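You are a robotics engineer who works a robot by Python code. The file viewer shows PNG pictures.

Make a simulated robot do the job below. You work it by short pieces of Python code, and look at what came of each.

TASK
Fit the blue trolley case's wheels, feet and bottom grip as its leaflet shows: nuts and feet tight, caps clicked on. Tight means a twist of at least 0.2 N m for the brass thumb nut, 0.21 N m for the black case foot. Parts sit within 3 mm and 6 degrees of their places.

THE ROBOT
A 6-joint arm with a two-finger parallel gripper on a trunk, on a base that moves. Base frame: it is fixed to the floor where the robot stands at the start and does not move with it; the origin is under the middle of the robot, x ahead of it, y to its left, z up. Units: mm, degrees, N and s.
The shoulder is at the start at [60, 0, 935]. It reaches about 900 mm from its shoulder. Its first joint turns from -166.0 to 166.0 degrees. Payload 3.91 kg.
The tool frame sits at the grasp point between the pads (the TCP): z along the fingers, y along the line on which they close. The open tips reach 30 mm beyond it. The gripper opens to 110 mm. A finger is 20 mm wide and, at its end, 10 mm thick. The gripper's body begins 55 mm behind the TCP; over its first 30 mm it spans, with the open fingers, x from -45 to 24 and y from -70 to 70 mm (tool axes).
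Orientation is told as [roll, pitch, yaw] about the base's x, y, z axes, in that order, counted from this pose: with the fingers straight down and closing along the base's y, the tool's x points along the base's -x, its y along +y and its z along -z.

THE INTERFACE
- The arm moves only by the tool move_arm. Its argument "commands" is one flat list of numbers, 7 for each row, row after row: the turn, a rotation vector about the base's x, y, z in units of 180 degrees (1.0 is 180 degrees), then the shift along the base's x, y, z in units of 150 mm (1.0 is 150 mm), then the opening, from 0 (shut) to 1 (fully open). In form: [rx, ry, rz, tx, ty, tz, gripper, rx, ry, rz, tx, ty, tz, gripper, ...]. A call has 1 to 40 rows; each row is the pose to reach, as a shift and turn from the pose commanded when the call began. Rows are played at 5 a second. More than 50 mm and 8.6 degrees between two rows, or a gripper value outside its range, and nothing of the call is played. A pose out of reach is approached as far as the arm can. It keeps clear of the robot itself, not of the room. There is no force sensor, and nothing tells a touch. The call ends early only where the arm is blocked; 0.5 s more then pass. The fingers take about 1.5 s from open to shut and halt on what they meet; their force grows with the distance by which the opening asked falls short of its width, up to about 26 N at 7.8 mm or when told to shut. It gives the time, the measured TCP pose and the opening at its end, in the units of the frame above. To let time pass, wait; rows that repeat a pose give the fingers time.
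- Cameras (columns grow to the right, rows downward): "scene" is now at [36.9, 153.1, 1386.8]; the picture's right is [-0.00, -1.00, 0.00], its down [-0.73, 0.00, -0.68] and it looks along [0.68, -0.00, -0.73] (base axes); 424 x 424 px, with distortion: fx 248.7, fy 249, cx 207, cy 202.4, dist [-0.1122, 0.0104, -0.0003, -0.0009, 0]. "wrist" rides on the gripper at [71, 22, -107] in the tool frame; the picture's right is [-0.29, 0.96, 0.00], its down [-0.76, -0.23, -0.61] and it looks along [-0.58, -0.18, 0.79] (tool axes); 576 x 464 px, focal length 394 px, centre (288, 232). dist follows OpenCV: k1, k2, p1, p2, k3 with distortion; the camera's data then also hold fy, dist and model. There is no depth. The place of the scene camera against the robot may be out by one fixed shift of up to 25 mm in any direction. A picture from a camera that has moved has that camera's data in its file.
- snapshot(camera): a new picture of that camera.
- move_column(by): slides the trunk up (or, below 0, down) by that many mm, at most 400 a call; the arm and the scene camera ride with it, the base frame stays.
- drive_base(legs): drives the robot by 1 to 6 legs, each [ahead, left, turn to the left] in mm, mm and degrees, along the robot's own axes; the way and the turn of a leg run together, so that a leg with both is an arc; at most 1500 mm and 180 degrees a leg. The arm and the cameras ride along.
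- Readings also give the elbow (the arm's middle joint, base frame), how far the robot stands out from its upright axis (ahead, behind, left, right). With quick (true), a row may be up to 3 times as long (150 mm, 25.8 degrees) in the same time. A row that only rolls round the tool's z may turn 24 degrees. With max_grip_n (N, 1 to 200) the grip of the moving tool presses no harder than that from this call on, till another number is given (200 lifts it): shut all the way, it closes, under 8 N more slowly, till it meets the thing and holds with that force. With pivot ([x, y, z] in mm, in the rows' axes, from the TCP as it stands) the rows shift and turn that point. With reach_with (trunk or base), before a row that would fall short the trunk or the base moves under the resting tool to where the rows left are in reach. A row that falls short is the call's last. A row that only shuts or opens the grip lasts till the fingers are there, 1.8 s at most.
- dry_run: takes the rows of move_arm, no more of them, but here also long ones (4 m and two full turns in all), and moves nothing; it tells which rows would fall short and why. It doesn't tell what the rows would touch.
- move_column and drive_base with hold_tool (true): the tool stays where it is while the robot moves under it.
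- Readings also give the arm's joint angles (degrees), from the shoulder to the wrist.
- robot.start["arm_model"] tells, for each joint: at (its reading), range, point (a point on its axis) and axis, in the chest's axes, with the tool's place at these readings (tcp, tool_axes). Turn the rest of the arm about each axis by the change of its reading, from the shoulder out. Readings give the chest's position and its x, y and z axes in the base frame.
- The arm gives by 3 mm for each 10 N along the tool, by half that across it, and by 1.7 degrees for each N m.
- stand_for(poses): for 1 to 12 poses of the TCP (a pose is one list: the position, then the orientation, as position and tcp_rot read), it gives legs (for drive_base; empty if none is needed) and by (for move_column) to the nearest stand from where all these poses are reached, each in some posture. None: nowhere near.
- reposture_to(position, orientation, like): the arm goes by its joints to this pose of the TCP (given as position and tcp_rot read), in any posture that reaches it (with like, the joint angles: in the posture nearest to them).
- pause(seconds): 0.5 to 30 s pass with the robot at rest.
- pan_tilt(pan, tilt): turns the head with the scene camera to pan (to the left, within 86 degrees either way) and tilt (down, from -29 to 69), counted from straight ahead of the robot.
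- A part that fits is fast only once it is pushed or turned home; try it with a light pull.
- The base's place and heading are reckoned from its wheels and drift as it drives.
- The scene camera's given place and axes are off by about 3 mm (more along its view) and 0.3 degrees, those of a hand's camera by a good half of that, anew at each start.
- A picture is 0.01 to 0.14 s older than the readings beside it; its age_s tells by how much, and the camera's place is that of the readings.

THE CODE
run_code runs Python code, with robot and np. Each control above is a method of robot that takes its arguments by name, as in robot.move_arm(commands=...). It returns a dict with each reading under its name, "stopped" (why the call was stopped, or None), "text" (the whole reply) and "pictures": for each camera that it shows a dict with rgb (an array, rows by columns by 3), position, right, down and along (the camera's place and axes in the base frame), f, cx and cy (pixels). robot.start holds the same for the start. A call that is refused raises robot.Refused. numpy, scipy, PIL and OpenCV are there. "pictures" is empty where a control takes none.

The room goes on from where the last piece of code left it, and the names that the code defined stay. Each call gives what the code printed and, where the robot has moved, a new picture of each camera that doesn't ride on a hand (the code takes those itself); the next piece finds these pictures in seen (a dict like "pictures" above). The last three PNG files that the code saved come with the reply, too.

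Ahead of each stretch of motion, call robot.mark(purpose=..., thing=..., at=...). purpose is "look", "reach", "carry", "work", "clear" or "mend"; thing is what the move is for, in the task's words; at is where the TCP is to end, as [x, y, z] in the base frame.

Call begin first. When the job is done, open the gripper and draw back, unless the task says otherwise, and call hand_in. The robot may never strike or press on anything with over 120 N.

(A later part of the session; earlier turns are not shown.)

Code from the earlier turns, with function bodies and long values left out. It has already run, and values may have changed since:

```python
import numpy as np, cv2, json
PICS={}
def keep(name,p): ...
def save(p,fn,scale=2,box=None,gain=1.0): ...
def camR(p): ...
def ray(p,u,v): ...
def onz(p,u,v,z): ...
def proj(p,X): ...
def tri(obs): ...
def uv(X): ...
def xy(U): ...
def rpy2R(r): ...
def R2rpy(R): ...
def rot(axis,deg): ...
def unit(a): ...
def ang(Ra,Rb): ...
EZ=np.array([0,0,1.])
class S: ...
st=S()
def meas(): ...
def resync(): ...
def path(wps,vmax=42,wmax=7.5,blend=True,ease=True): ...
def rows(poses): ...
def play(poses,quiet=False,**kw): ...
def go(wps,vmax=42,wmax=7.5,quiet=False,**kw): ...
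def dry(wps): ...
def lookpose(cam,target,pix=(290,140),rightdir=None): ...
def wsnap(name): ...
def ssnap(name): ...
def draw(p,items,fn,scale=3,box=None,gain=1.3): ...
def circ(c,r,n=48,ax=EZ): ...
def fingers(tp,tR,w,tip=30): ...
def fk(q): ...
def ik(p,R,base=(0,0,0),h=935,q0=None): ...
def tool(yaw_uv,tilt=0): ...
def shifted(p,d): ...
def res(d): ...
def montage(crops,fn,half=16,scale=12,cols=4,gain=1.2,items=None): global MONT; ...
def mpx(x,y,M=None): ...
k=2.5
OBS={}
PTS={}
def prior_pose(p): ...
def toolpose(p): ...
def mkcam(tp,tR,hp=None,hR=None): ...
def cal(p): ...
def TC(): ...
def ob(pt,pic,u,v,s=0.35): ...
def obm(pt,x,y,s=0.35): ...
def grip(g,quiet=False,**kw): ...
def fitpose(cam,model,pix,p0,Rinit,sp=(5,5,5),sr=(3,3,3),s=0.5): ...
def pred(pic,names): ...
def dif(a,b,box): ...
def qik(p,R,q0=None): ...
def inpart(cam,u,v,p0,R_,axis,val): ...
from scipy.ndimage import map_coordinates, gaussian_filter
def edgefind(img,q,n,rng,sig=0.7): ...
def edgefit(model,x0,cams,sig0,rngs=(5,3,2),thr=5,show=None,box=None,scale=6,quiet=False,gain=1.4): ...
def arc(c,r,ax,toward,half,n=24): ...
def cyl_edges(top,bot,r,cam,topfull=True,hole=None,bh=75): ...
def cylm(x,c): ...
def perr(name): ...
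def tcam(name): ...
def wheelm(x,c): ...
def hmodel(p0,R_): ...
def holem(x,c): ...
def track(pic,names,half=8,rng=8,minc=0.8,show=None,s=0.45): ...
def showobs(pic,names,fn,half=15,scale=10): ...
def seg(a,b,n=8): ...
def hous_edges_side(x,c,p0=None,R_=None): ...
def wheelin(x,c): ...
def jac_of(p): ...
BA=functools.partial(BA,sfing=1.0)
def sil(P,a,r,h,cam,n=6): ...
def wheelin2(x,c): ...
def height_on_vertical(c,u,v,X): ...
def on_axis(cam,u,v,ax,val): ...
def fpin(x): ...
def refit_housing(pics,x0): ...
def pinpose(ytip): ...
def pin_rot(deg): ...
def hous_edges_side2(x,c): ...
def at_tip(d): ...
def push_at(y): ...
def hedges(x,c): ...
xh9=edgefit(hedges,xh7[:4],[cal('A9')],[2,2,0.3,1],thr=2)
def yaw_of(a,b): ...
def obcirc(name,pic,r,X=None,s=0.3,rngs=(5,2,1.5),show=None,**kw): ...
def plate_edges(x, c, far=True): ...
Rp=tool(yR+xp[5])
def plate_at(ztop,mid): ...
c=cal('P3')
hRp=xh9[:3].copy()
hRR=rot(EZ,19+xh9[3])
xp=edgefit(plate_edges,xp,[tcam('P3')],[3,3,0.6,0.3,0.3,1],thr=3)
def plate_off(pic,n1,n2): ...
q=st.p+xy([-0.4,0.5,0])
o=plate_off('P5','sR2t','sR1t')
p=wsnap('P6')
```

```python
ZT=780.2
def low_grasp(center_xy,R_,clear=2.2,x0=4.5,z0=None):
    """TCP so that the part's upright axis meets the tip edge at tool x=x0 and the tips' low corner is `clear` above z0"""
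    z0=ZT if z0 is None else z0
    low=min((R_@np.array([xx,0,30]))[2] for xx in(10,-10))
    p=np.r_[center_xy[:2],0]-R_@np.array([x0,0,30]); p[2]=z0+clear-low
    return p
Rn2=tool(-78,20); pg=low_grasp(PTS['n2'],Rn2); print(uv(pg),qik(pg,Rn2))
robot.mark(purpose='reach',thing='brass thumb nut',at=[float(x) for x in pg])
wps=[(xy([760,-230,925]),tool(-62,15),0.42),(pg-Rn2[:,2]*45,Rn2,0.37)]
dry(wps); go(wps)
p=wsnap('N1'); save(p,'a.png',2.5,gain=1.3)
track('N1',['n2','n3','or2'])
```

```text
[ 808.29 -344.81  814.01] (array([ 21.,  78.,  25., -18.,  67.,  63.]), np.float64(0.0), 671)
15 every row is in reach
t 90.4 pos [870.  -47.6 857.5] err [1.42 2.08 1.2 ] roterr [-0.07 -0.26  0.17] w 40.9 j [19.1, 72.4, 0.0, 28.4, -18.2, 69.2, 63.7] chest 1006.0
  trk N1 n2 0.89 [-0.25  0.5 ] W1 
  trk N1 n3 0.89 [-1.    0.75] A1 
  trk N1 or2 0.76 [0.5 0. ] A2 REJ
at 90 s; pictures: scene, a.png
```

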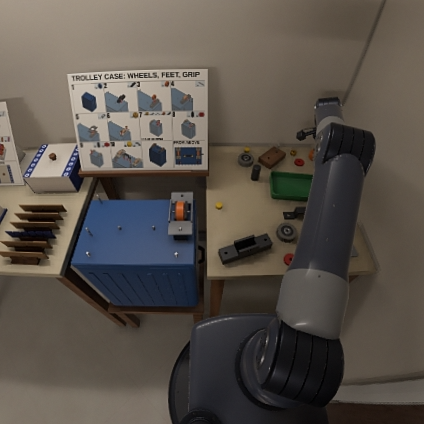

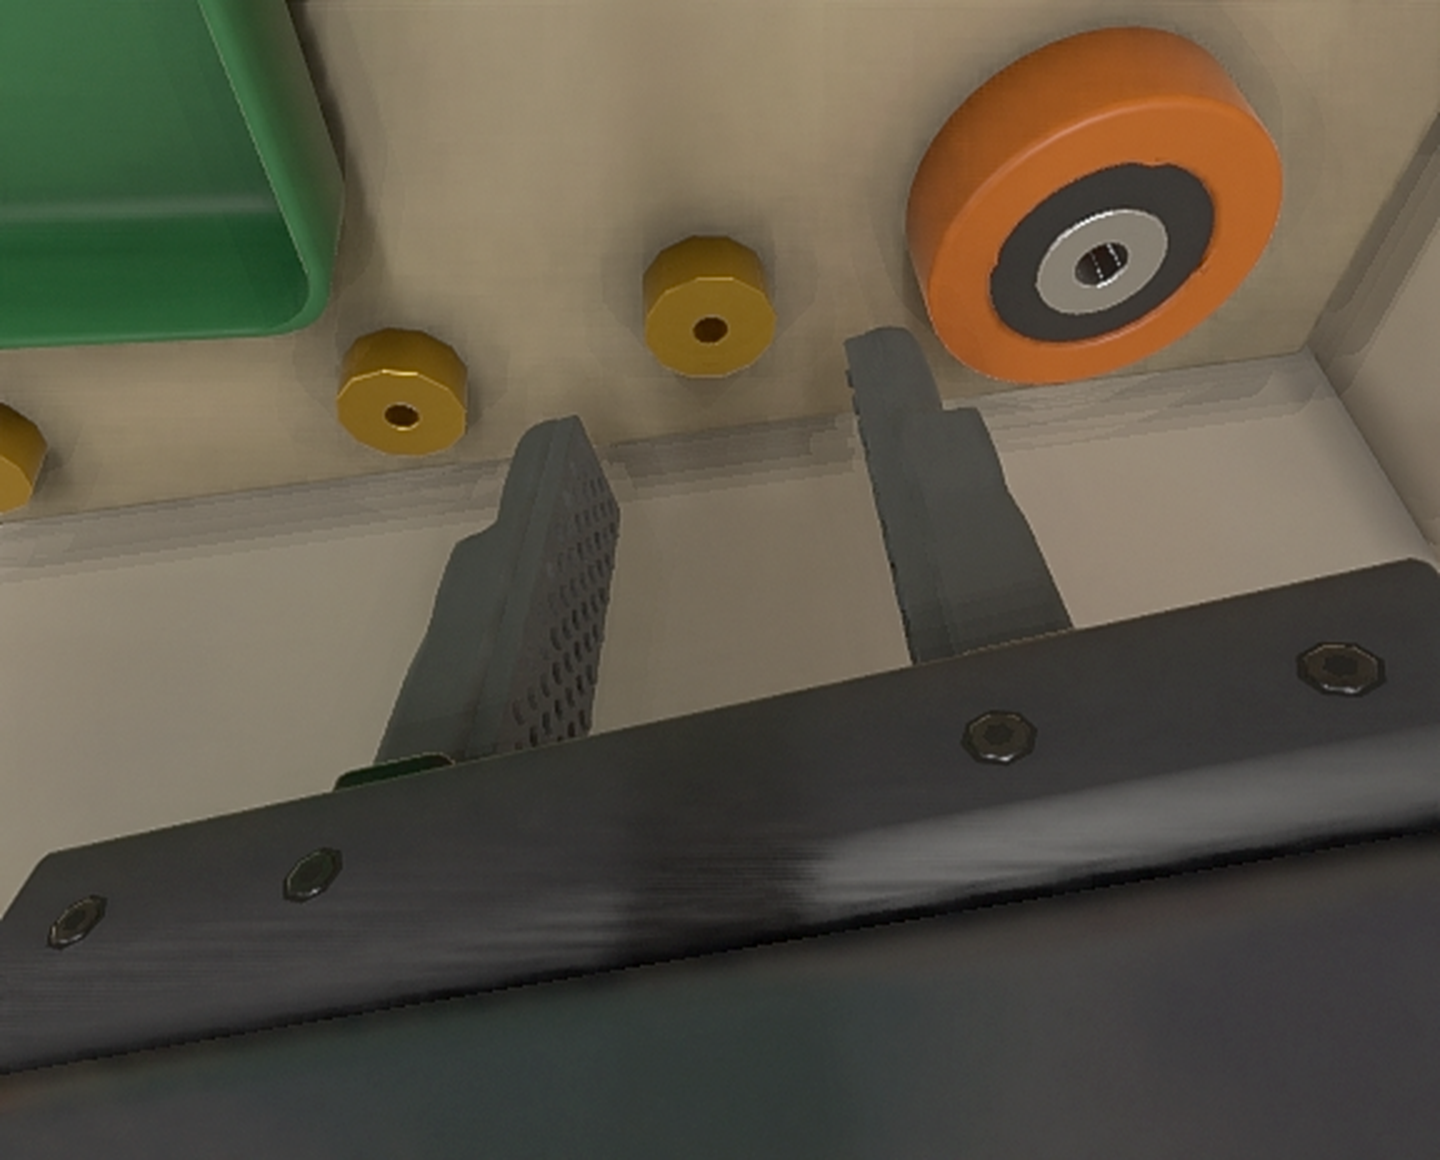

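```python
obcirc('n2','N1',3.2); obcirc('n3','N1',3.2); obcirc('or2','N1',4.4); BA(only=['n','or2'])
def poly_edges(top,R_,ph,rv,h,cam,n=12,per=3,hole=None,topfar=True,skip=None):
    """R_: columns x,y,axis(up); ph: phase of a vertex, degrees"""
    t=np.radians(ph+np.arange(n+1)*360/n); V=top+rv*(np.outer(np.cos(t),R_[:,0])+np.outer(np.sin(t),R_[:,1]))
    L=[seg(V[i],V[i+1],per) for i in range(n) if skip is None or i not in skip]
    return L,V
def nutfit_world(pics,X,rv=12.6,h=11.7,show=None):
    best=None; cams=[cal(n) for n in pics]
    def mk(ph0):
        near={}
        for j,c in enumerate(cams):
            t=np.radians(ph0+(np.arange(12)+.5)*30); d=unit((c['position']-X)[:2]); near[id(c)]=[i for i in range(12) if np.cos(t[i])*d[0]+np.sin(t[i])*d[1]>0.35]
        def m(x,c):
            top=np.array([x[0],x[1],x[2]]); L,V=poly_edges(top,np.eye(3),x[3],x[4],h,c)
            return L+[seg(V[i]-[0,0,x[5]],V[i+1]-[0,0,x[5]],3) for i in near[id(c)]]
        return m
    # phase by edge strength
    img=gaussian_filter(cams[-1]['rgb'].astype(float),(0.6,0.6,0)); sc=[]
    for ph in range(0,30,2):
        Ls=mk(ph)([X[0],X[1],X[2],ph,rv,h],cams[-1]); Q=[proj(cams[-1],L) for L in Ls]
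        N=np.vstack([np.tile(unit(q[-1]-q[0])[::-1]*[1,-1],(len(q),1)) for q in Q]); s_,g=edgefind(img,np.vstack(Q),N,2); sc.append(np.median(np.abs(s_-np.median(s_)))+0.5*np.std(np.clip(s_,-1,1)))
    ph=2*int(np.argmin(sc))
    return edgefit(mk(ph),[X[0],X[1],X[2],ph,rv,h],cams,[1,1,0.2,8,0.5,0.5],rngs=(2,1.5,1.5),show=show)
xn=nutfit_world(['N1'],PTS['n2'],show='b.png')
def flat_yaw(ph,want):
    # pads' normal (tool y) at world angle 19+yaw+90 must meet a flat (ph+15+30k)
    d=(ph+15-(19+want+90)+15)%30-15; return want+d
yw=flat_yaw(xn[3],-78); print(yw)
```

```text
circ n2 N1 r 3.19 dpx [-0.33  0.36]
  circ n3 N1 r 3.14 dpx [-0.74  0.45]
  circ or2 N1 r 4.44 dpx [-1.07 -0.37]
HE [ 2.55 -0.5  -2.27  0.05 -0.06  0.02] f -0.0 dq [-0. -0. -0. -0. -0.  0.] fing [-0.18  0.71 -0.94] chi2 105.0 px 0.15 tool px 0.78 pose rms [0.43 0.38 0.31 0.01 0.02 0.02]
  n4 [ 654.53 -365.13  791.99] [0.49 0.64 0.49]
  n2 [ 809.48 -350.67  791.96] [0.53 0.52 0.52]
  n1 [ 898.84 -247.87  792.02] [0.76 0.37 0.53]
  n3 [ 745.85 -363.26  792.01] [0.45 0.62 0.52]
  or2 [ 877.88 -337.05  802.26] [0.79 0.59 0.62]
edgefit [879.48 -67.83 791.96  25.72  12.79  11.56] n 48 med 0.16 inl 1.0
-68.28465143600151
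at 90 s; pictures: b.png
```

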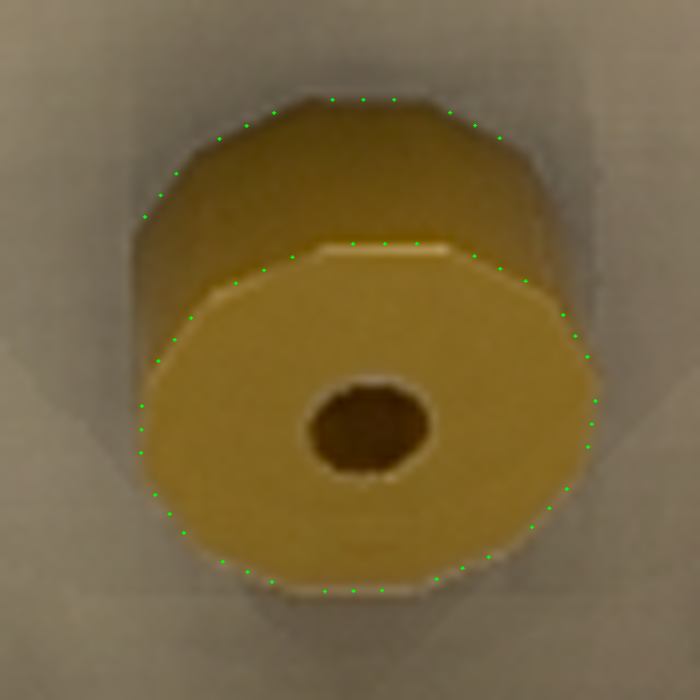

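```python
c=cal('N1'); print('wall',uv(onz(c,620/k,447/k,ZT)),uv(onz(c,1308/k,351/k,ZT)),uv(onz(c,5/k,521/k,ZT)))
Rn2=tool(-73,20); pg=low_grasp(xn[:2],Rn2,clear=2.4)-perr('N1')*0.6
go([(pg-Rn2[:,2]*12,Rn2,0.34,20),(pg,Rn2,0.33,10)])
grip(0)
p=wsnap('N2'); save(p,'a.png',2.5,gain=1.3)
```

```text
wall [ 786.04 -394.02  780.2 ] [ 946.7 -390.1  780.2] [ 641.27 -393.47  780.2 ]
t 91.6 pos [876.8 -63.5 813.9] err [1.55 1.11 0.19] roterr [-0.06  0.08 -0.03] w 36.7 j [20.8, 76.3, 0.0, 28.1, -17.5, 64.0, 58.1] chest 1006.0
t 92.1 pos [876.8 -63.8 814.1] err [1.55 0.81 0.39] roterr [-0.06  0.08 -0.03] w 24.1 j [20.8, 76.4, 0.0, 28.0, -17.5, 64.1, 58.0] chest 1006.0
at 92 s; pictures: scene, a.png
```

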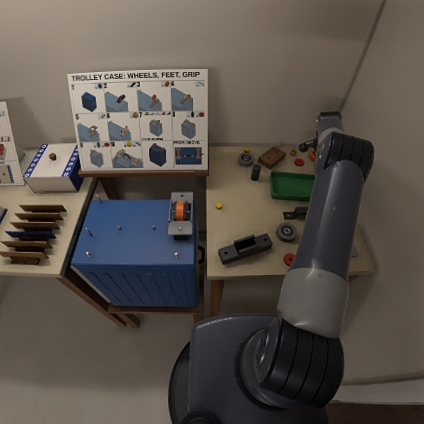

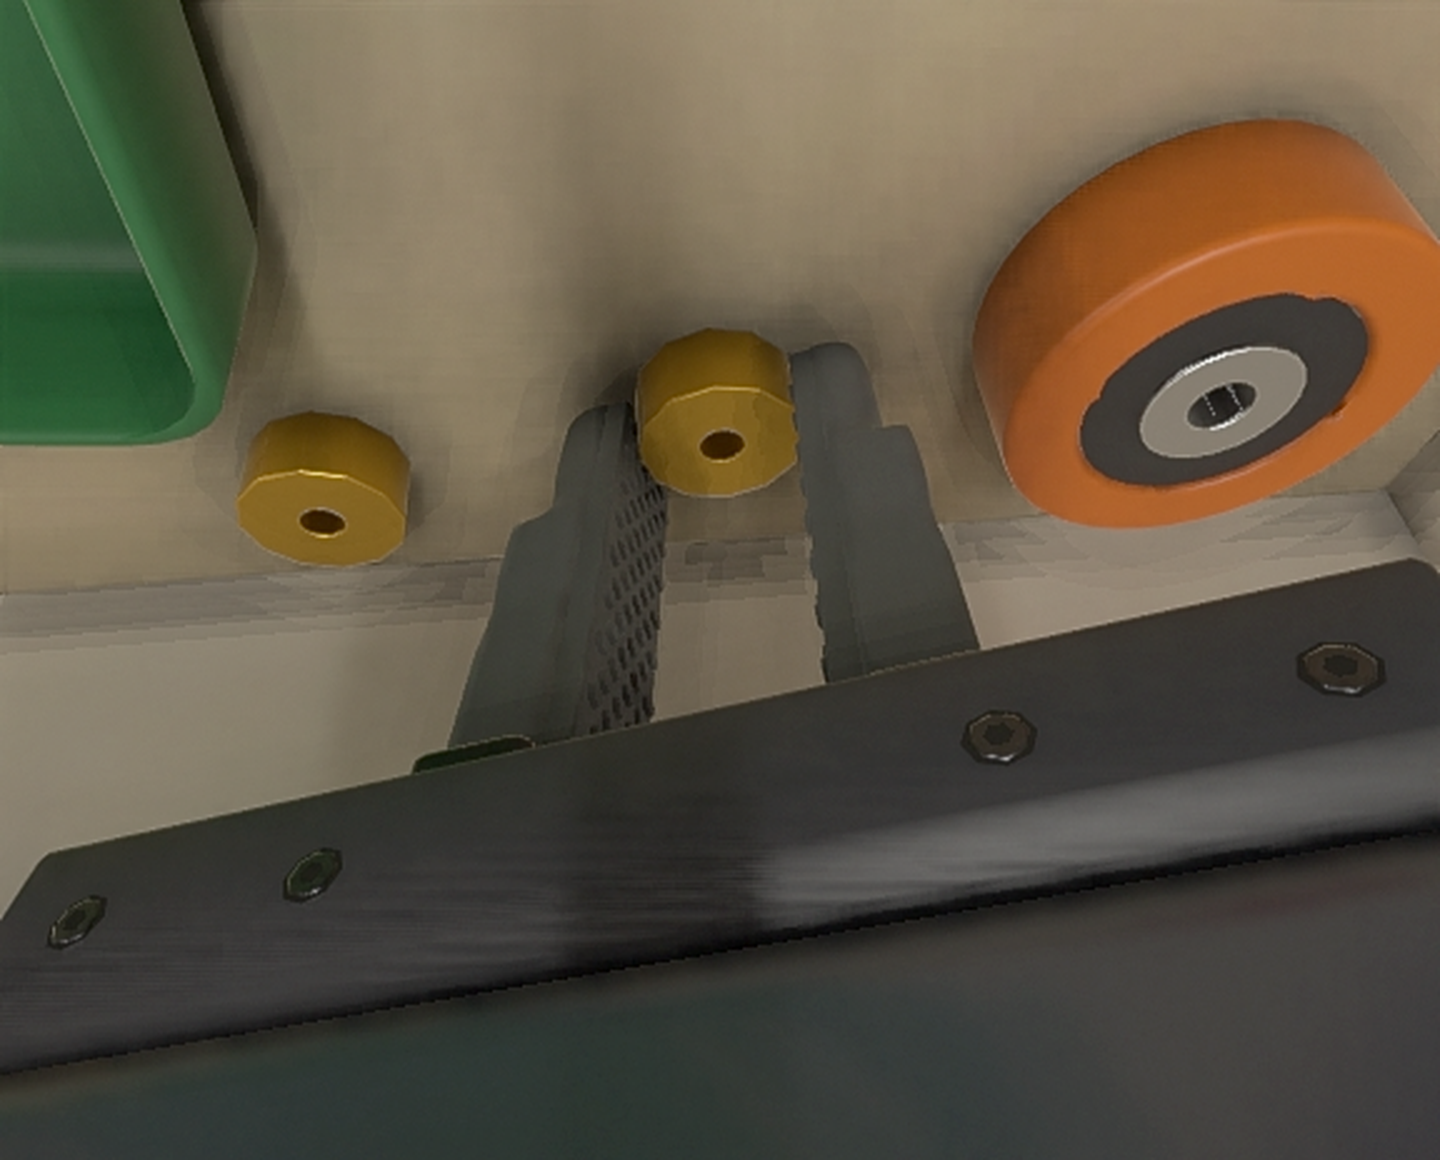

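```python
obcirc('n3','N2',3.2); obcirc('or2','N2',4.4); BA(verbose=False)
NH=11.6; NRV=12.8
def nut_in_tool(pic,x0,up,sig=(1.5,1,1.5,1,1,3),show=None,h=NH,rv=NRV,hole=3.2):
    """x: top centre in the tool, turn about y, turn about x, phase"""
    def frame(x):
        a=rot([0,1,0],x[3])@rot([1,0,0],x[4])@up; ey=unit(np.array([0,1,0])-a*a[1]); return np.array([np.cross(ey,a),ey,a]).T
    def m(x,c):
        F=frame(x); t=np.radians(15+x[5]+np.arange(13)*30); V=x[:3]+rv*(np.outer(np.cos(t),F[:,0])+np.outer(np.sin(t),F[:,1]))
        # F[:,0] points away from the camera side
        L=[seg(V[i],V[i+1],4) for i in range(12) if i not in(2,8)]+[seg(V[i]-F[:,2]*h,V[i+1]-F[:,2]*h,4) for i in(3,4,5,6)]
        if hole: L.append(arc(x[:3],hole,F[:,2],[100,0,0],170,20))
        return L
    x=edgefit(m,x0,[tcam(pic)],sig,rngs=(4,2,1.5),show=show)
    return x,frame(x)[:,2]
def from_table(pic,px,z):
    tp,tR=toolpose(PICS[pic]); return tR.T@(onz(cal(pic),*px,z)-tp),tR.T@EZ
t0,up=from_table('N2',(721/k,445/k),792.0); print(t0,up)
xnt,nup=nut_in_tool('N2',np.r_[t0,0,0,0],up,show='b.png')
def nut_pose(stud,zbot,yaw,top_t,up_t,h=NH):
    """tool pose that holds the nut upright on the stud's axis with its underside at zbot"""
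    tilt=np.degrees(np.arctan2(-up_t[0],-up_t[2])); R_=tool(yaw,tilt)
    return np.r_[stud[:2],zbot+h]-R_@top_t,R_
S2=PTS['sR2t']
ph,Rh=nut_pose(S2,S2[2]+14,70,xnt[:3],nup); print(Rh@nup,qik(ph,Rh))
robot.mark(purpose='carry',thing='brass thumb nut',at=[float(x) for x in ph-[0,0,16]])
wps=[(st.p-Rn2[:,2]*40,Rn2,0,20),(xy([745,-250,915]),tool(-48,20),0),(xy([540,110,925]),tool(50,20),0),(ph+[0,0,12],Rh,0),(ph,Rh,0,10)]
dry(wps); go(wps)
p=wsnap('N3'); save(p,'a.png',2.5,gain=1.3)
```

```text
circ n3 N2 r 3.16 dpx [ 0.99 -0.97]
  circ or2 N2 r 4.41 dpx [-0.26 -0.92]
HE [ 2.53 -0.53 -2.27  0.04 -0.06  0.02] f -0.0 dq [-0. -0. -0. -0. -0.  0.] fing [-0.18  0.71 -0.96] chi2 106.2 px 0.15 tool px 0.79 pose rms [0.43 0.38 0.31 0.01 0.02 0.02]
[ 2.03 -0.17 21.86] [-0.34 -0.   -0.94]
edgefit [ 2.18  0.02 21.28 -0.4   0.07  4.54] n 76 med 0.17 inl 0.92
[ 0. -0.  1.] (array([-25.,  26., 109.,  26.,  33., -66.]), np.float64(0.0), 356)
24 every row is in reach
t 97.7 pos [422.4 328.4 889.9] err [ 0.64  2.43 -0.57] roterr [-0.08  0.19  0.07] w 0.0 j [-25.1, 26.5, 0.0, 108.9, 25.7, 33.3, -65.4] chest 1003.5
at 98 s; pictures: scene, b.png, a.png
```

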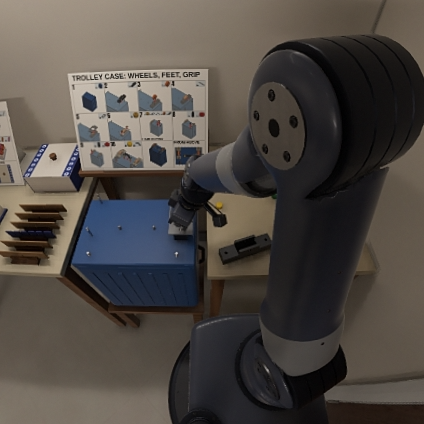

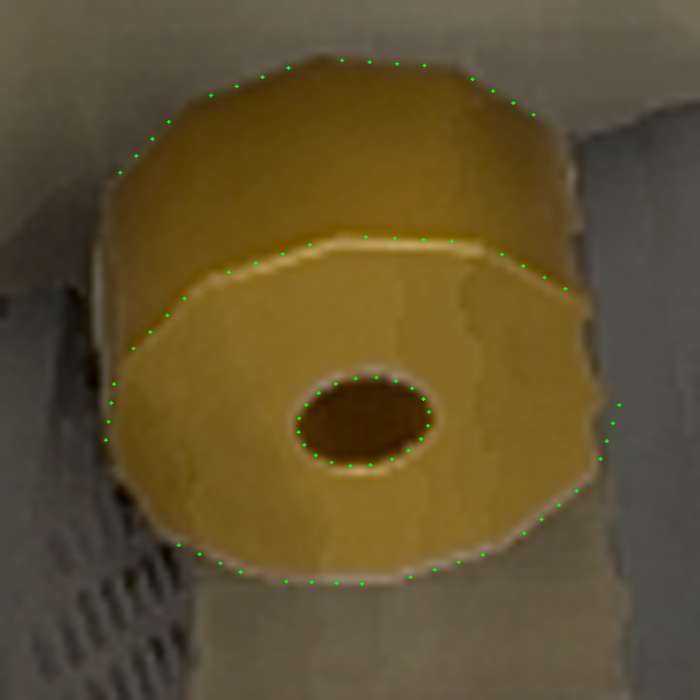

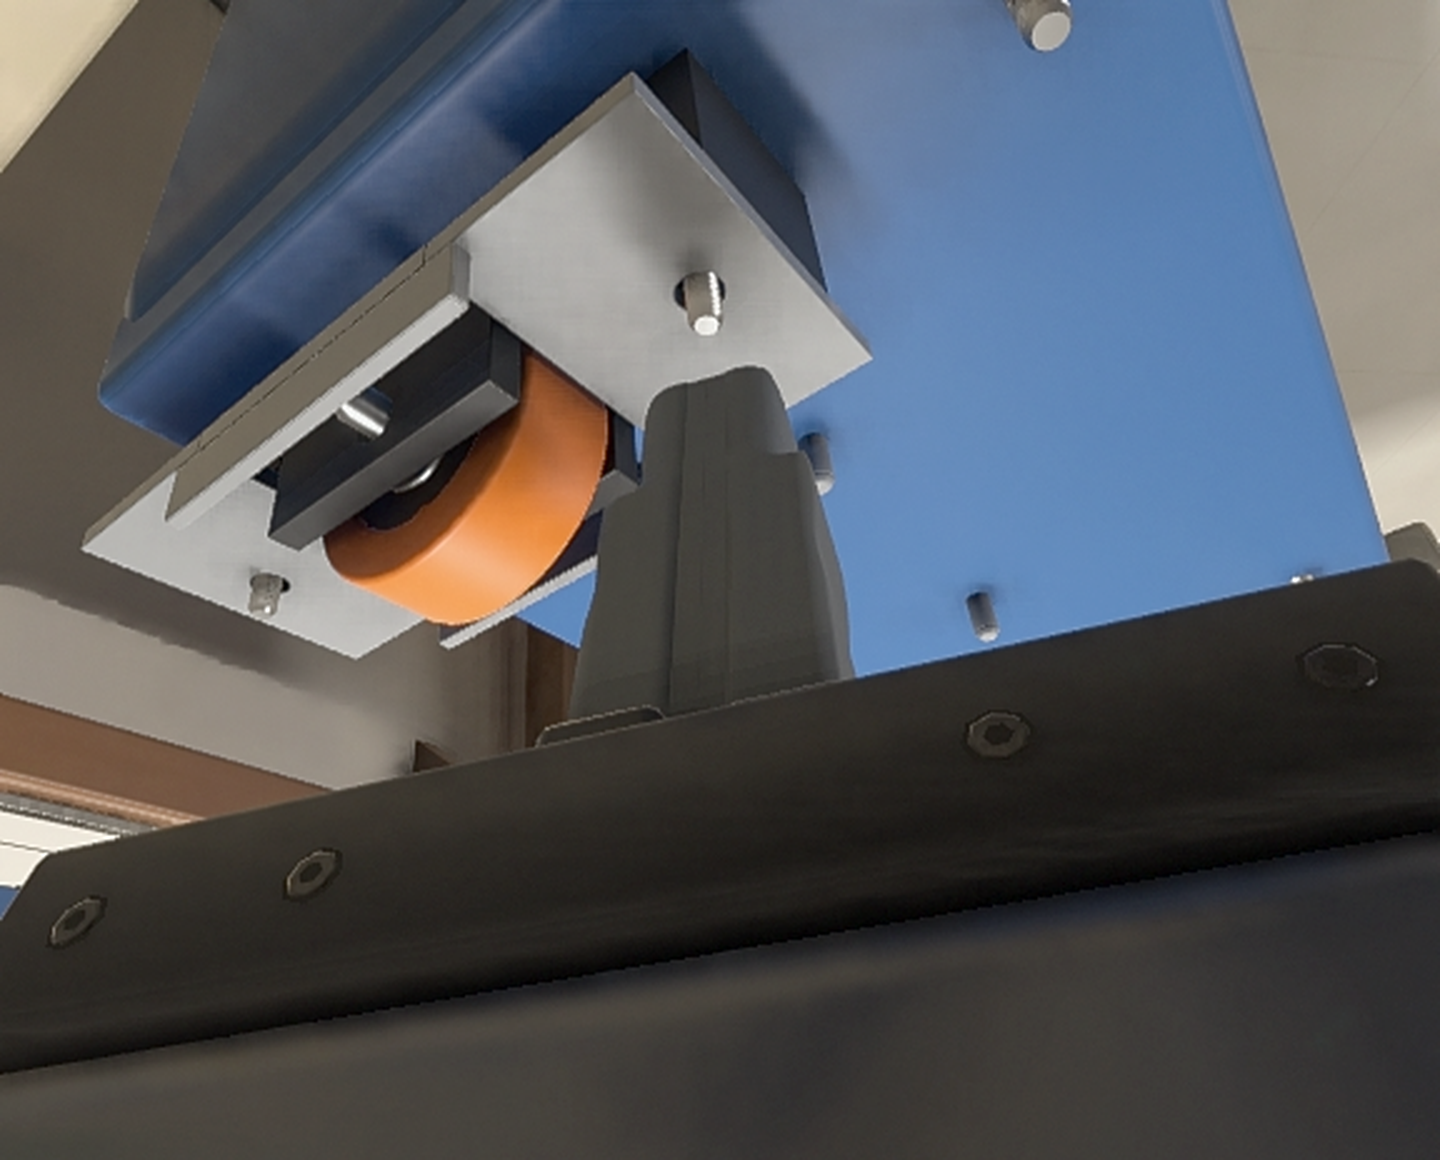

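```python
p=ssnap('s3'); save(p,'s.png',3.4,gain=1.4)
```

```text
at 98 s; pictures: s.png
```

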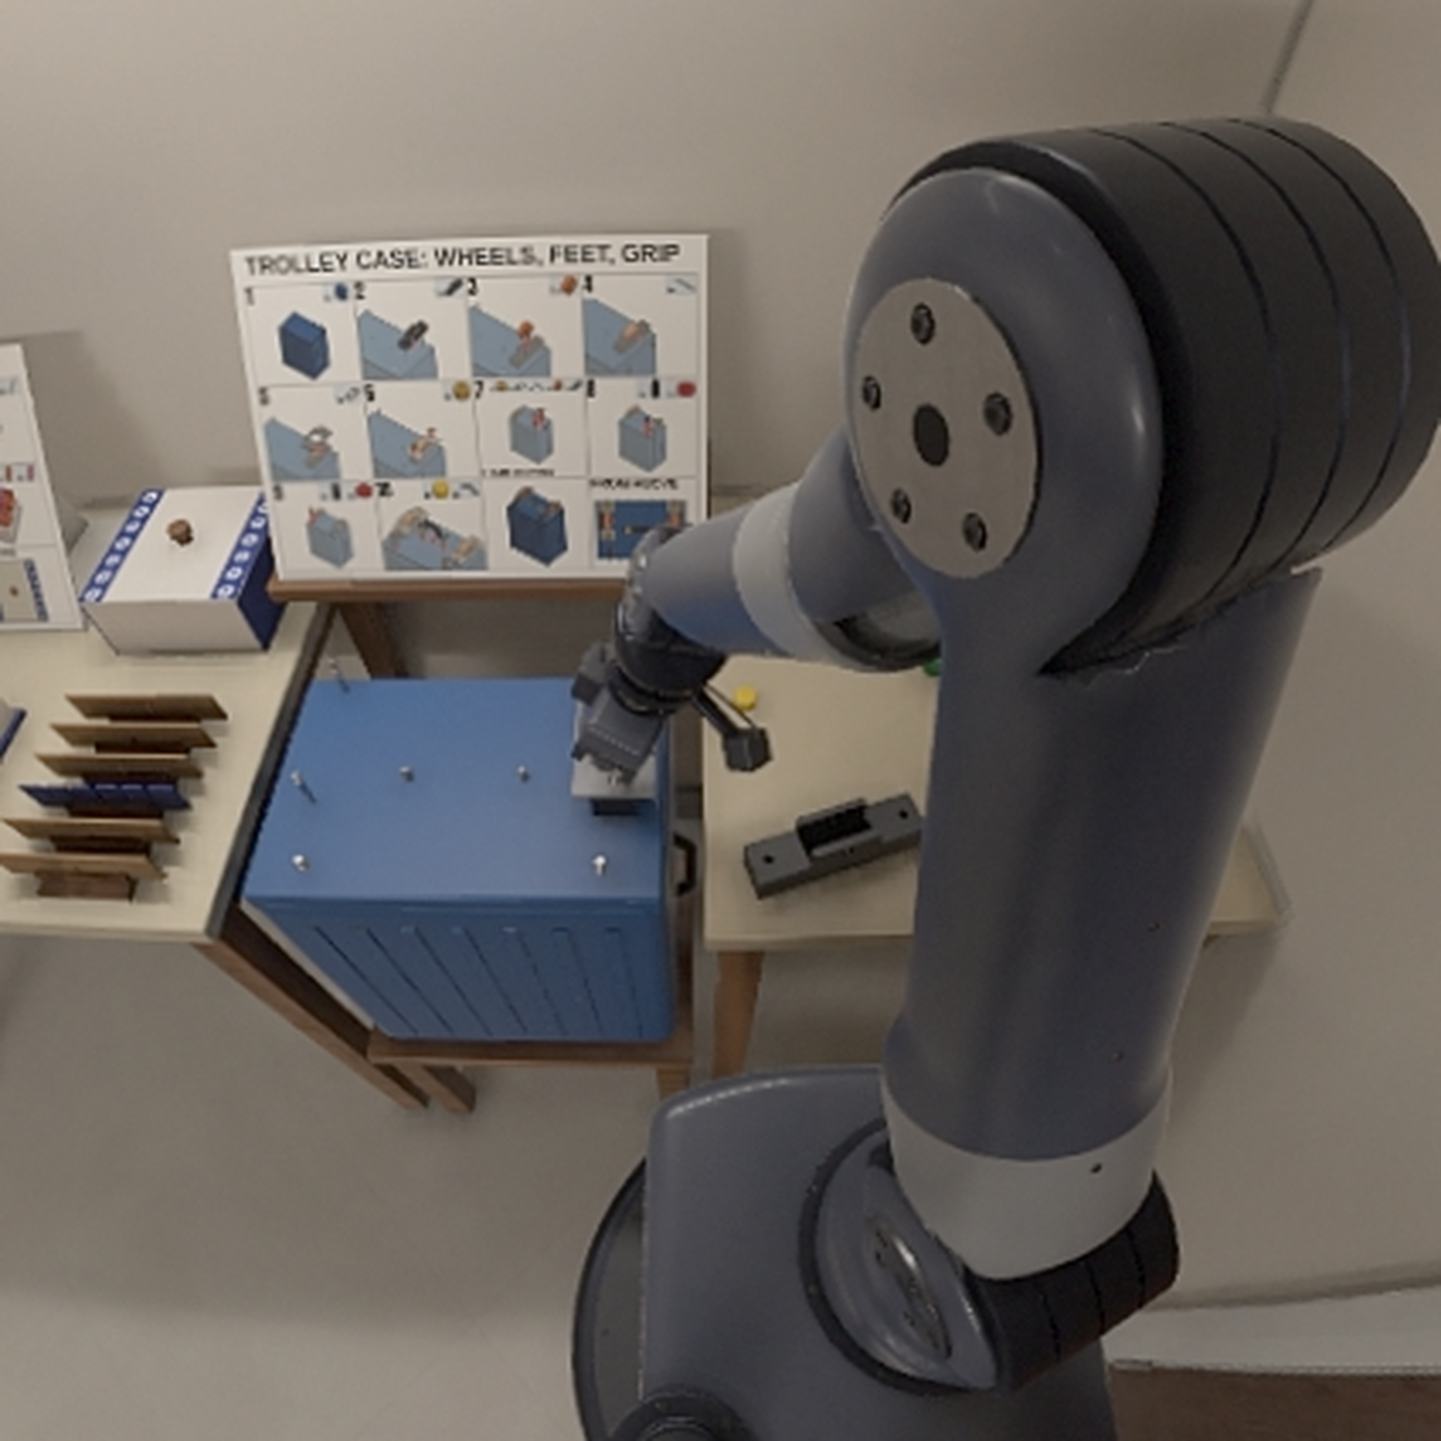

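```python
robot.mark(purpose='mend',thing='brass thumb nut',at=[float(x) for x in xy([700,-210,965])])
go([(xy([540,110,935]),tool(50,18),0.15),(xy([700,-210,965]),tool(-35,8),0.7)])
p=wsnap('N4'); save(p,'a.png',2.5,gain=1.3)
p=ssnap('s4'); save(p,'s.png',6,box=(200,130,390,290),gain=1.4)
```

```text
t 102.0 pos [731.1  29.9 966.1] err [0.87 0.56 1.1 ] roterr [ 0.15  0.16 -0.09] w 77.3 j [16.6, 41.9, 0.0, 64.7, -2.5, 65.9, 19.1] chest 1004.8
at 102 s; pictures: scene, a.png, s.png
```

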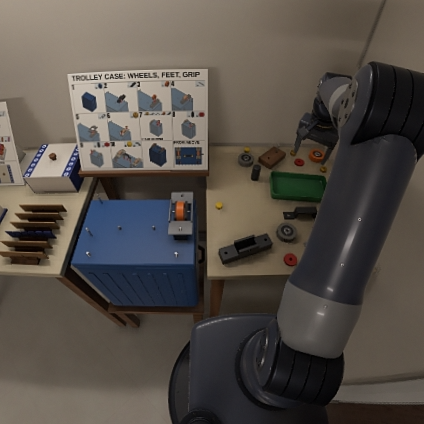

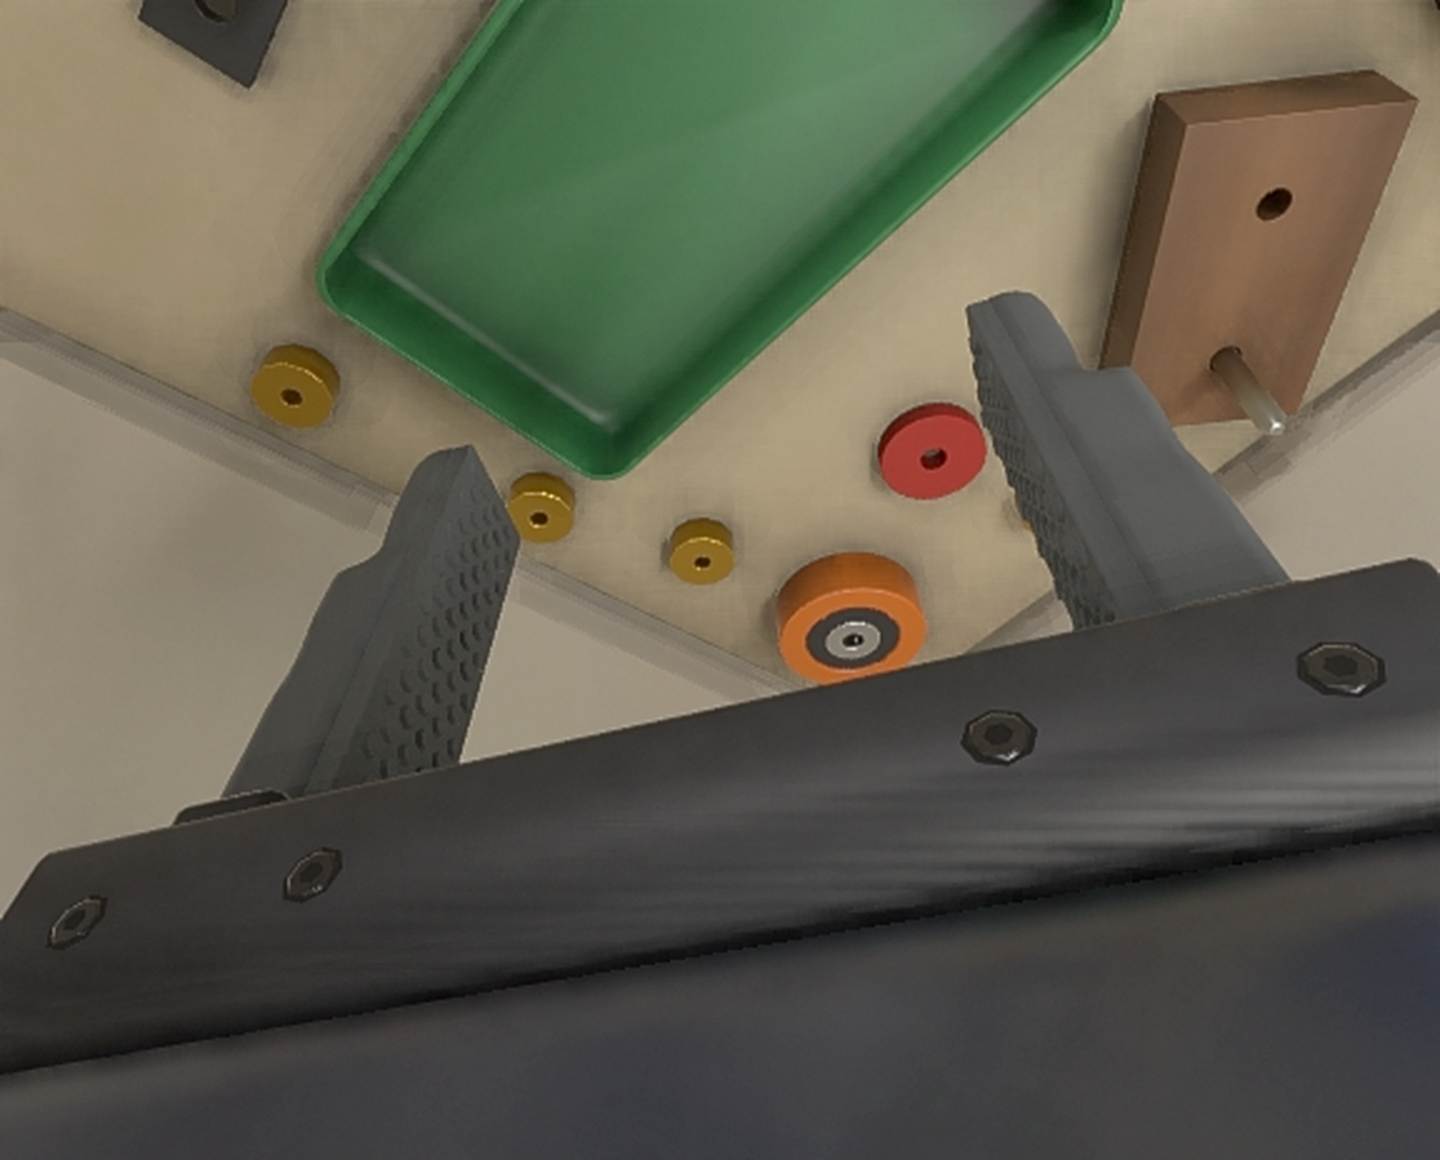

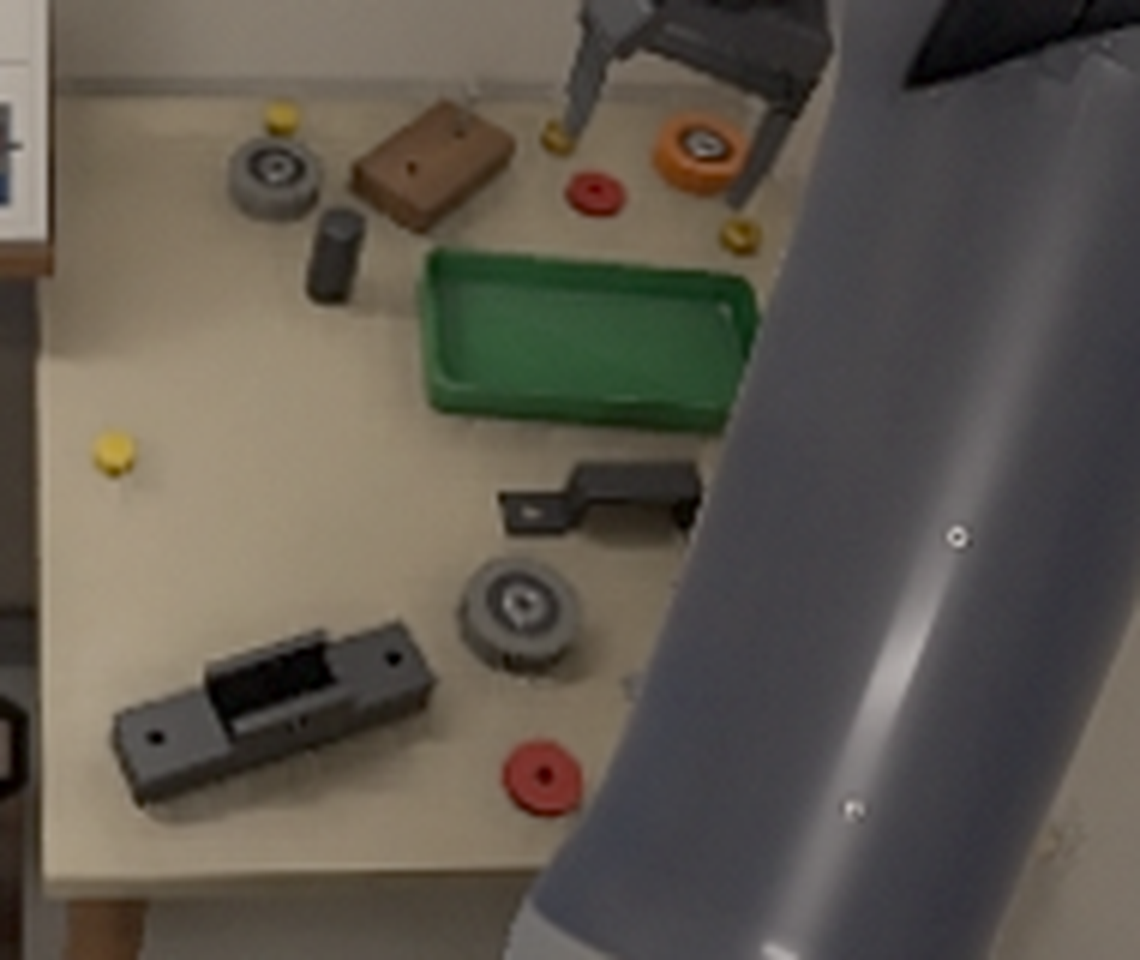

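```python
obcirc('n3','N4',3.2); obcirc('n4','N4',3.2); obcirc('or2','N4',4.4); obcirc('red2','N4',4.4); obcirc('pin1h','N4',3.9)
track('N3',['sR2t','fRt','gLt','sR1t'])
montage(pred('N3',['sR2t','fRt','gLt','sR1t']),'b.png',half=15,scale=10)
BA(verbose=False)
X=onz(cal('N4'),702/k,562/k,792); xn2=nutfit_world(['N4'],X); print(uv(xn2[:2]),uv(xn[:2]),xn2[3],xn[3])
save(PICS['N2'],'a.png',10,box=(225,115,355,225),gain=1.8)
```

```text
circ n3 N4 r 0.02 dpx [-1.34  0.82]
  circ n4 N4 r 3.0 dpx [-0.77 -1.72]
  circ or2 N4 r 4.07 dpx [-1.03 -1.51]
  circ red2 N4 r 4.58 dpx [-0.31 -1.99]
  circ pin1h N4 r 4.55 dpx [-0.37 -2.11]
  trk N3 sR2t 0.4 [-3.  4.] H10 REJ
  trk N3 fRt 0.86 [0.5 3. ] W4 
  trk N3 gLt 0.6 [-7.25 -1.5 ] C2 REJ
  trk N3 sR1t 0.61 [7.5  3.75] H10 REJ
HE [ 2.69 -0.46 -2.24  0.05 -0.08  0.03] f -0.0 dq [-0. -0. -0. -0. -0.  0.] fing [-0.16  0.76 -0.8 ] chi2 156.8 px 0.19 tool px 0.77 pose rms [0.44 0.39 0.32 0.02 0.02 0.02]
  outlier n3 N4 [ 0.26 -1.66]
edgefit [875.24 -63.65 792.    17.58  12.77  11.34] n 51 med 0.14 inl 1.0
[ 806.83 -345.13] [ 809.48 -350.46] 17.575203527691123 25.715348563998493
at 102 s; pictures: b.png, a.png
```

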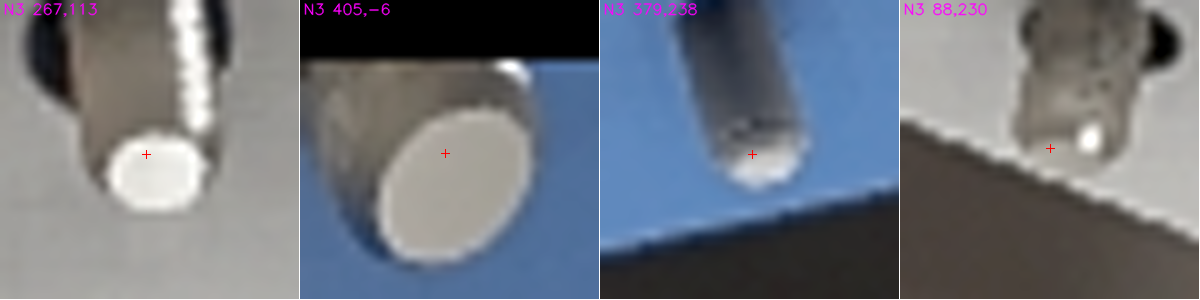

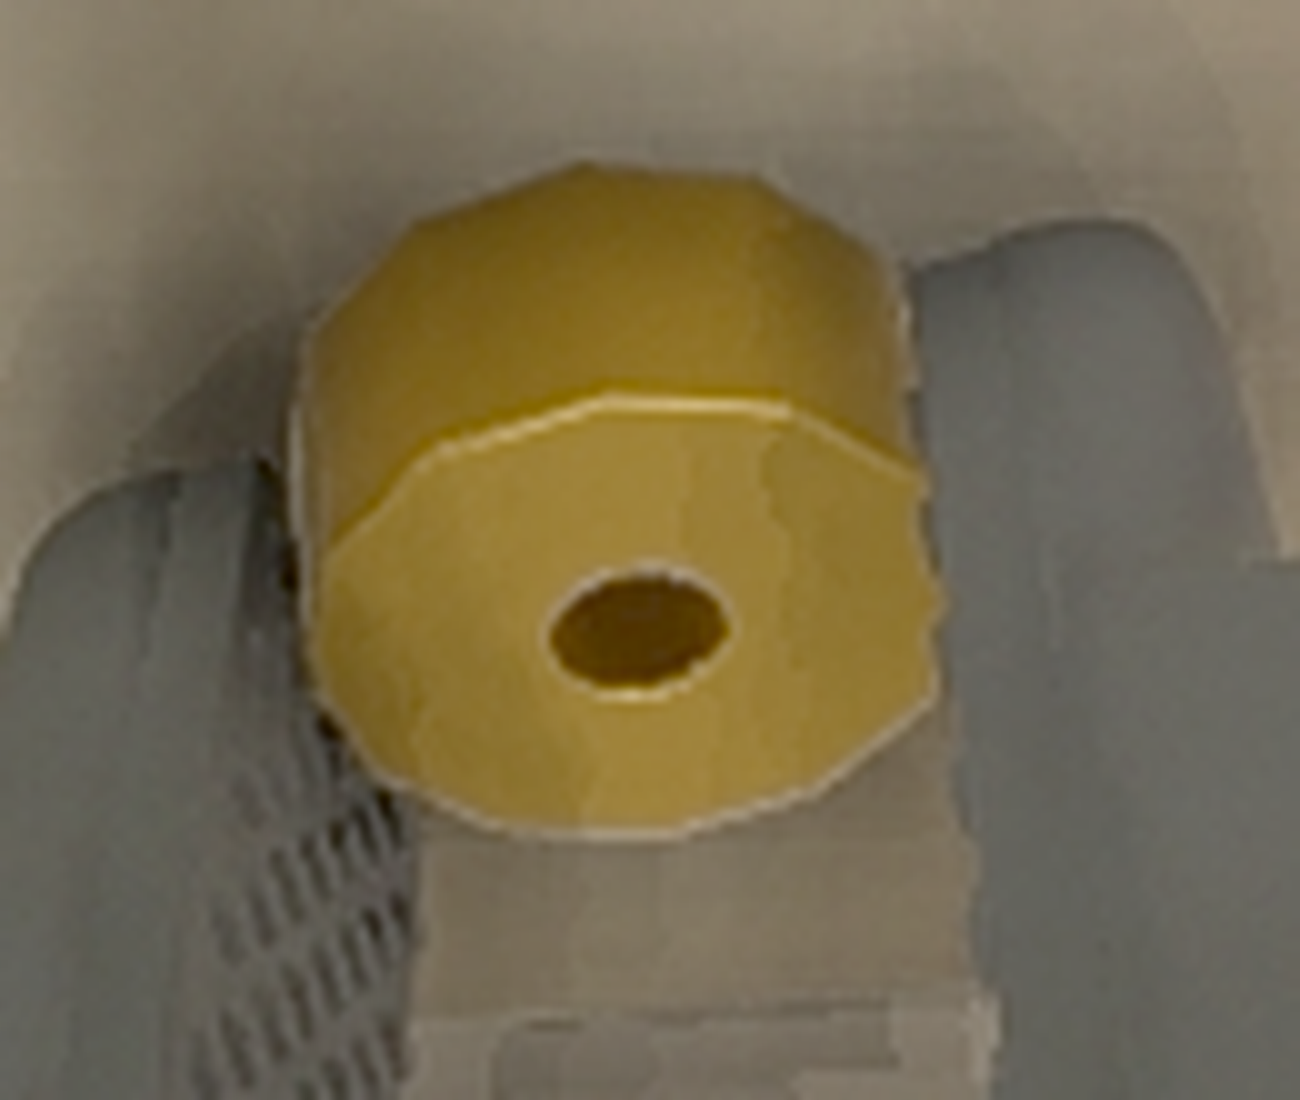

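```python
OBS['n3'].pop('N4'); OBS['pin1h'].pop('N4')
for a in [('sR2t',156,174),('fRt',456,185),('gLt',762,168)]: obm(*a)
BA(only=['sR','f','g'])
PTS['n2b']=np.r_[xn2[:2],792.0]
yw=flat_yaw(xn2[3],-76); print(yw)
Rn2=tool(yw,15); pg=low_grasp(xn2[:2],Rn2,clear=1.5,x0=2.5); print(qik(pg,Rn2))
robot.mark(purpose='mend',thing='brass thumb nut',at=[float(x) for x in pg])
wps=[(pg-Rn2[:,2]*75+xy([-12,10,0]),tool(yw+8,15),0.42),(pg-Rn2[:,2]*32,Rn2,0.35,25)]
dry(wps+[(pg,Rn2,0.33)]); go(wps)
p=wsnap('N5')
obcirc('n3','N5',3.2); obcirc('or2','N5',4.4); BA(verbose=False)
xn2=nutfit_world(['N5'],onz(cal('N5'),*proj(cal('N5'),PTS['n2b'])[0],792.0),show='b.png'); print(uv(xn2[:2]),flat_yaw(xn2[3],-76),perr('N5'))
```

```text
HE [ 2.57 -0.51 -2.32  0.04 -0.04  0.03] f -0.0 dq [-0. -0. -0. -0. -0.  0.] fing [-0.17  0.74 -0.87] chi2 122.0 px 0.15 tool px 0.77 pose rms [0.45 0.38 0.34 0.02 0.02 0.02]
  sR2t [506.59 175.69 844.19] [0.17 0.21 0.29]
  sR1t [630.71 177.28 844.02] [0.18 0.23 0.3 ]
  gRt [529.57 258.81 814.68] [0.18 0.26 0.34]
  gLt [528.49 362.78 814.64] [0.28 0.44 0.36]
  fRt [442.47 184.68 816.  ] [0.26 0.22 0.34]
  sR2b [506.32 175.95 800.6 ] [0.89 0.47 2.9 ]
  grip_c [ 581.88 -284.38  784.87] [0.38 1.16 1.44]
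-76.42479647230888
(array([ 22.,  79.,  22., -13.,  71.,  58.]), np.float64(0.0), 675)
9 every row is in reach
t 104.5 pos [868.9 -51.3 843.8] err [ 1.    0.86 -0.38] roterr [-0.17 -0.11 -0.08] w 38.2 j [20.8, 74.3, 0.0, 25.7, -13.0, 71.6, 58.8] chest 1004.8
  circ n3 N5 r 3.13 dpx [ 1.07 -0.86]
  circ or2 N5 r 4.38 dpx [-0.56 -1.1 ]
HE [ 2.56 -0.52 -2.34  0.04 -0.04  0.03] f -0.0 dq [-0. -0. -0. -0. -0.  0.] fing [-0.17  0.74 -0.88] chi2 125.5 px 0.15 tool px 0.76 pose rms [0.44 0.38 0.35 0.02 0.02 0.02]
edgefit [876.12 -63.83 792.02  18.68  12.82  11.59] n 48 med 0.11 inl 1.0
[ 807.61 -345.59] -75.31908605731371 [-0.7   0.64  0.06]
at 104 s; pictures: scene, b.png
```

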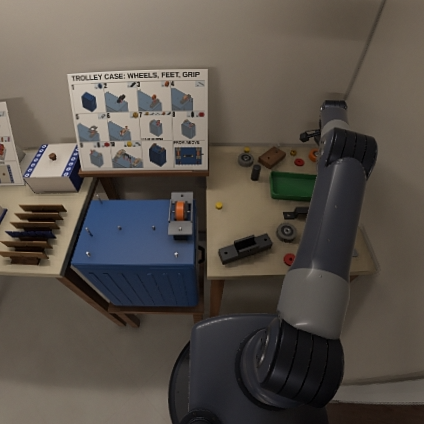

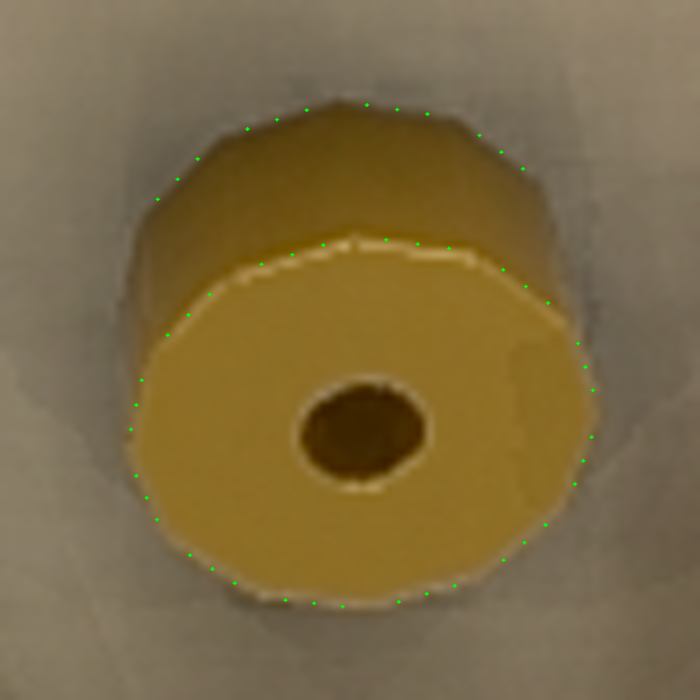

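```python
Rn2=tool(-75.5,15); pg=low_grasp(xn2[:2],Rn2,clear=1.0,x0=2.5)-perr('N5')*0.6
go([(pg,Rn2,0.30)],vmax=14)
play([(pg,Rn2,0)]*3)
p=wsnap('N6')
go([(pg+[0,0,6],Rn2,0)],vmax=4)
p=wsnap('N7')
montage([('N2',288,165),('N6',288,165),('N7',288,165)],'a.png',half=50,scale=5,cols=3,gain=1.6)
```

```text
t 105.6 pos [874.5 -58.9 812.3] err [ 0.91  0.85 -0.43] roterr [-0.11  0.16 -0.05] w 33.2 j [21.4, 78.7, 0.0, 22.2, -12.9, 70.6, 57.4] chest 1003.8
t 106.6 pos [874.5 -59.1 812.6] err [ 0.91  0.65 -0.13] roterr [-0.11  0.16 -0.05] w 23.9 j [21.4, 78.7, 0.0, 22.1, -12.9, 70.7, 57.3] chest 1003.8
t 107.5 pos [875.6 -60.3 819. ] err [ 2.01 -0.55  0.27] roterr [-0.11  0.16 -0.05] w 23.9 j [21.5, 78.2, 0.0, 22.2, -12.8, 71.2, 57.2] chest 1003.8
at 108 s; pictures: scene, a.png
```

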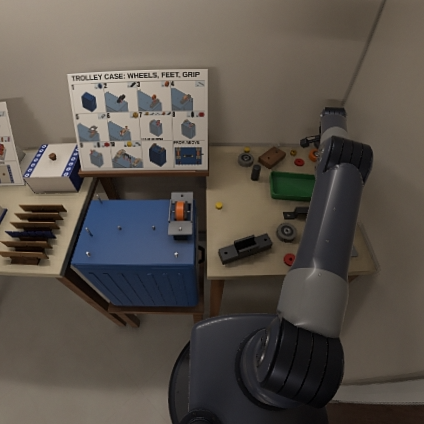

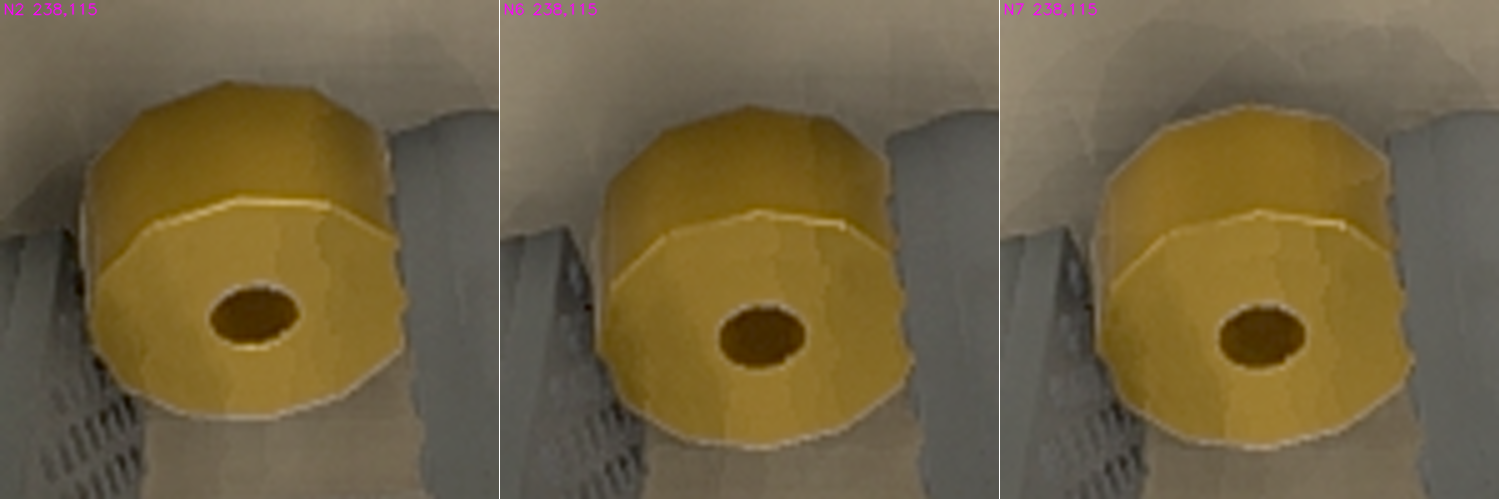

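```python
robot.mark(purpose='carry',thing='brass thumb nut',at=[float(x) for x in xy([505,171,873])])
go([(pg+xy([-2,6,22]),Rn2,0,8),(pg+xy([-25,40,65]),tool(-68,15),0,20)])
p=wsnap('N8')
montage([('N7',288,165),('N8',288,165)],'a.png',half=50,scale=5,cols=2,gain=1.6); print(dif('N7','N8',(262,150,310,195)))
```

```text
t 109.3 pos [837.5 -29.9 880.6] err [0.57 0.17 2.87] roterr [ 0.23  0.2  -0.1 ] w 23.9 j [19.3, 64.1, 0.0, 40.3, -12.0, 66.1, 52.5] chest 1003.8
(array([ 0.11, -0.24], dtype=float32), 0.845)
at 109 s; pictures: scene, a.png
```

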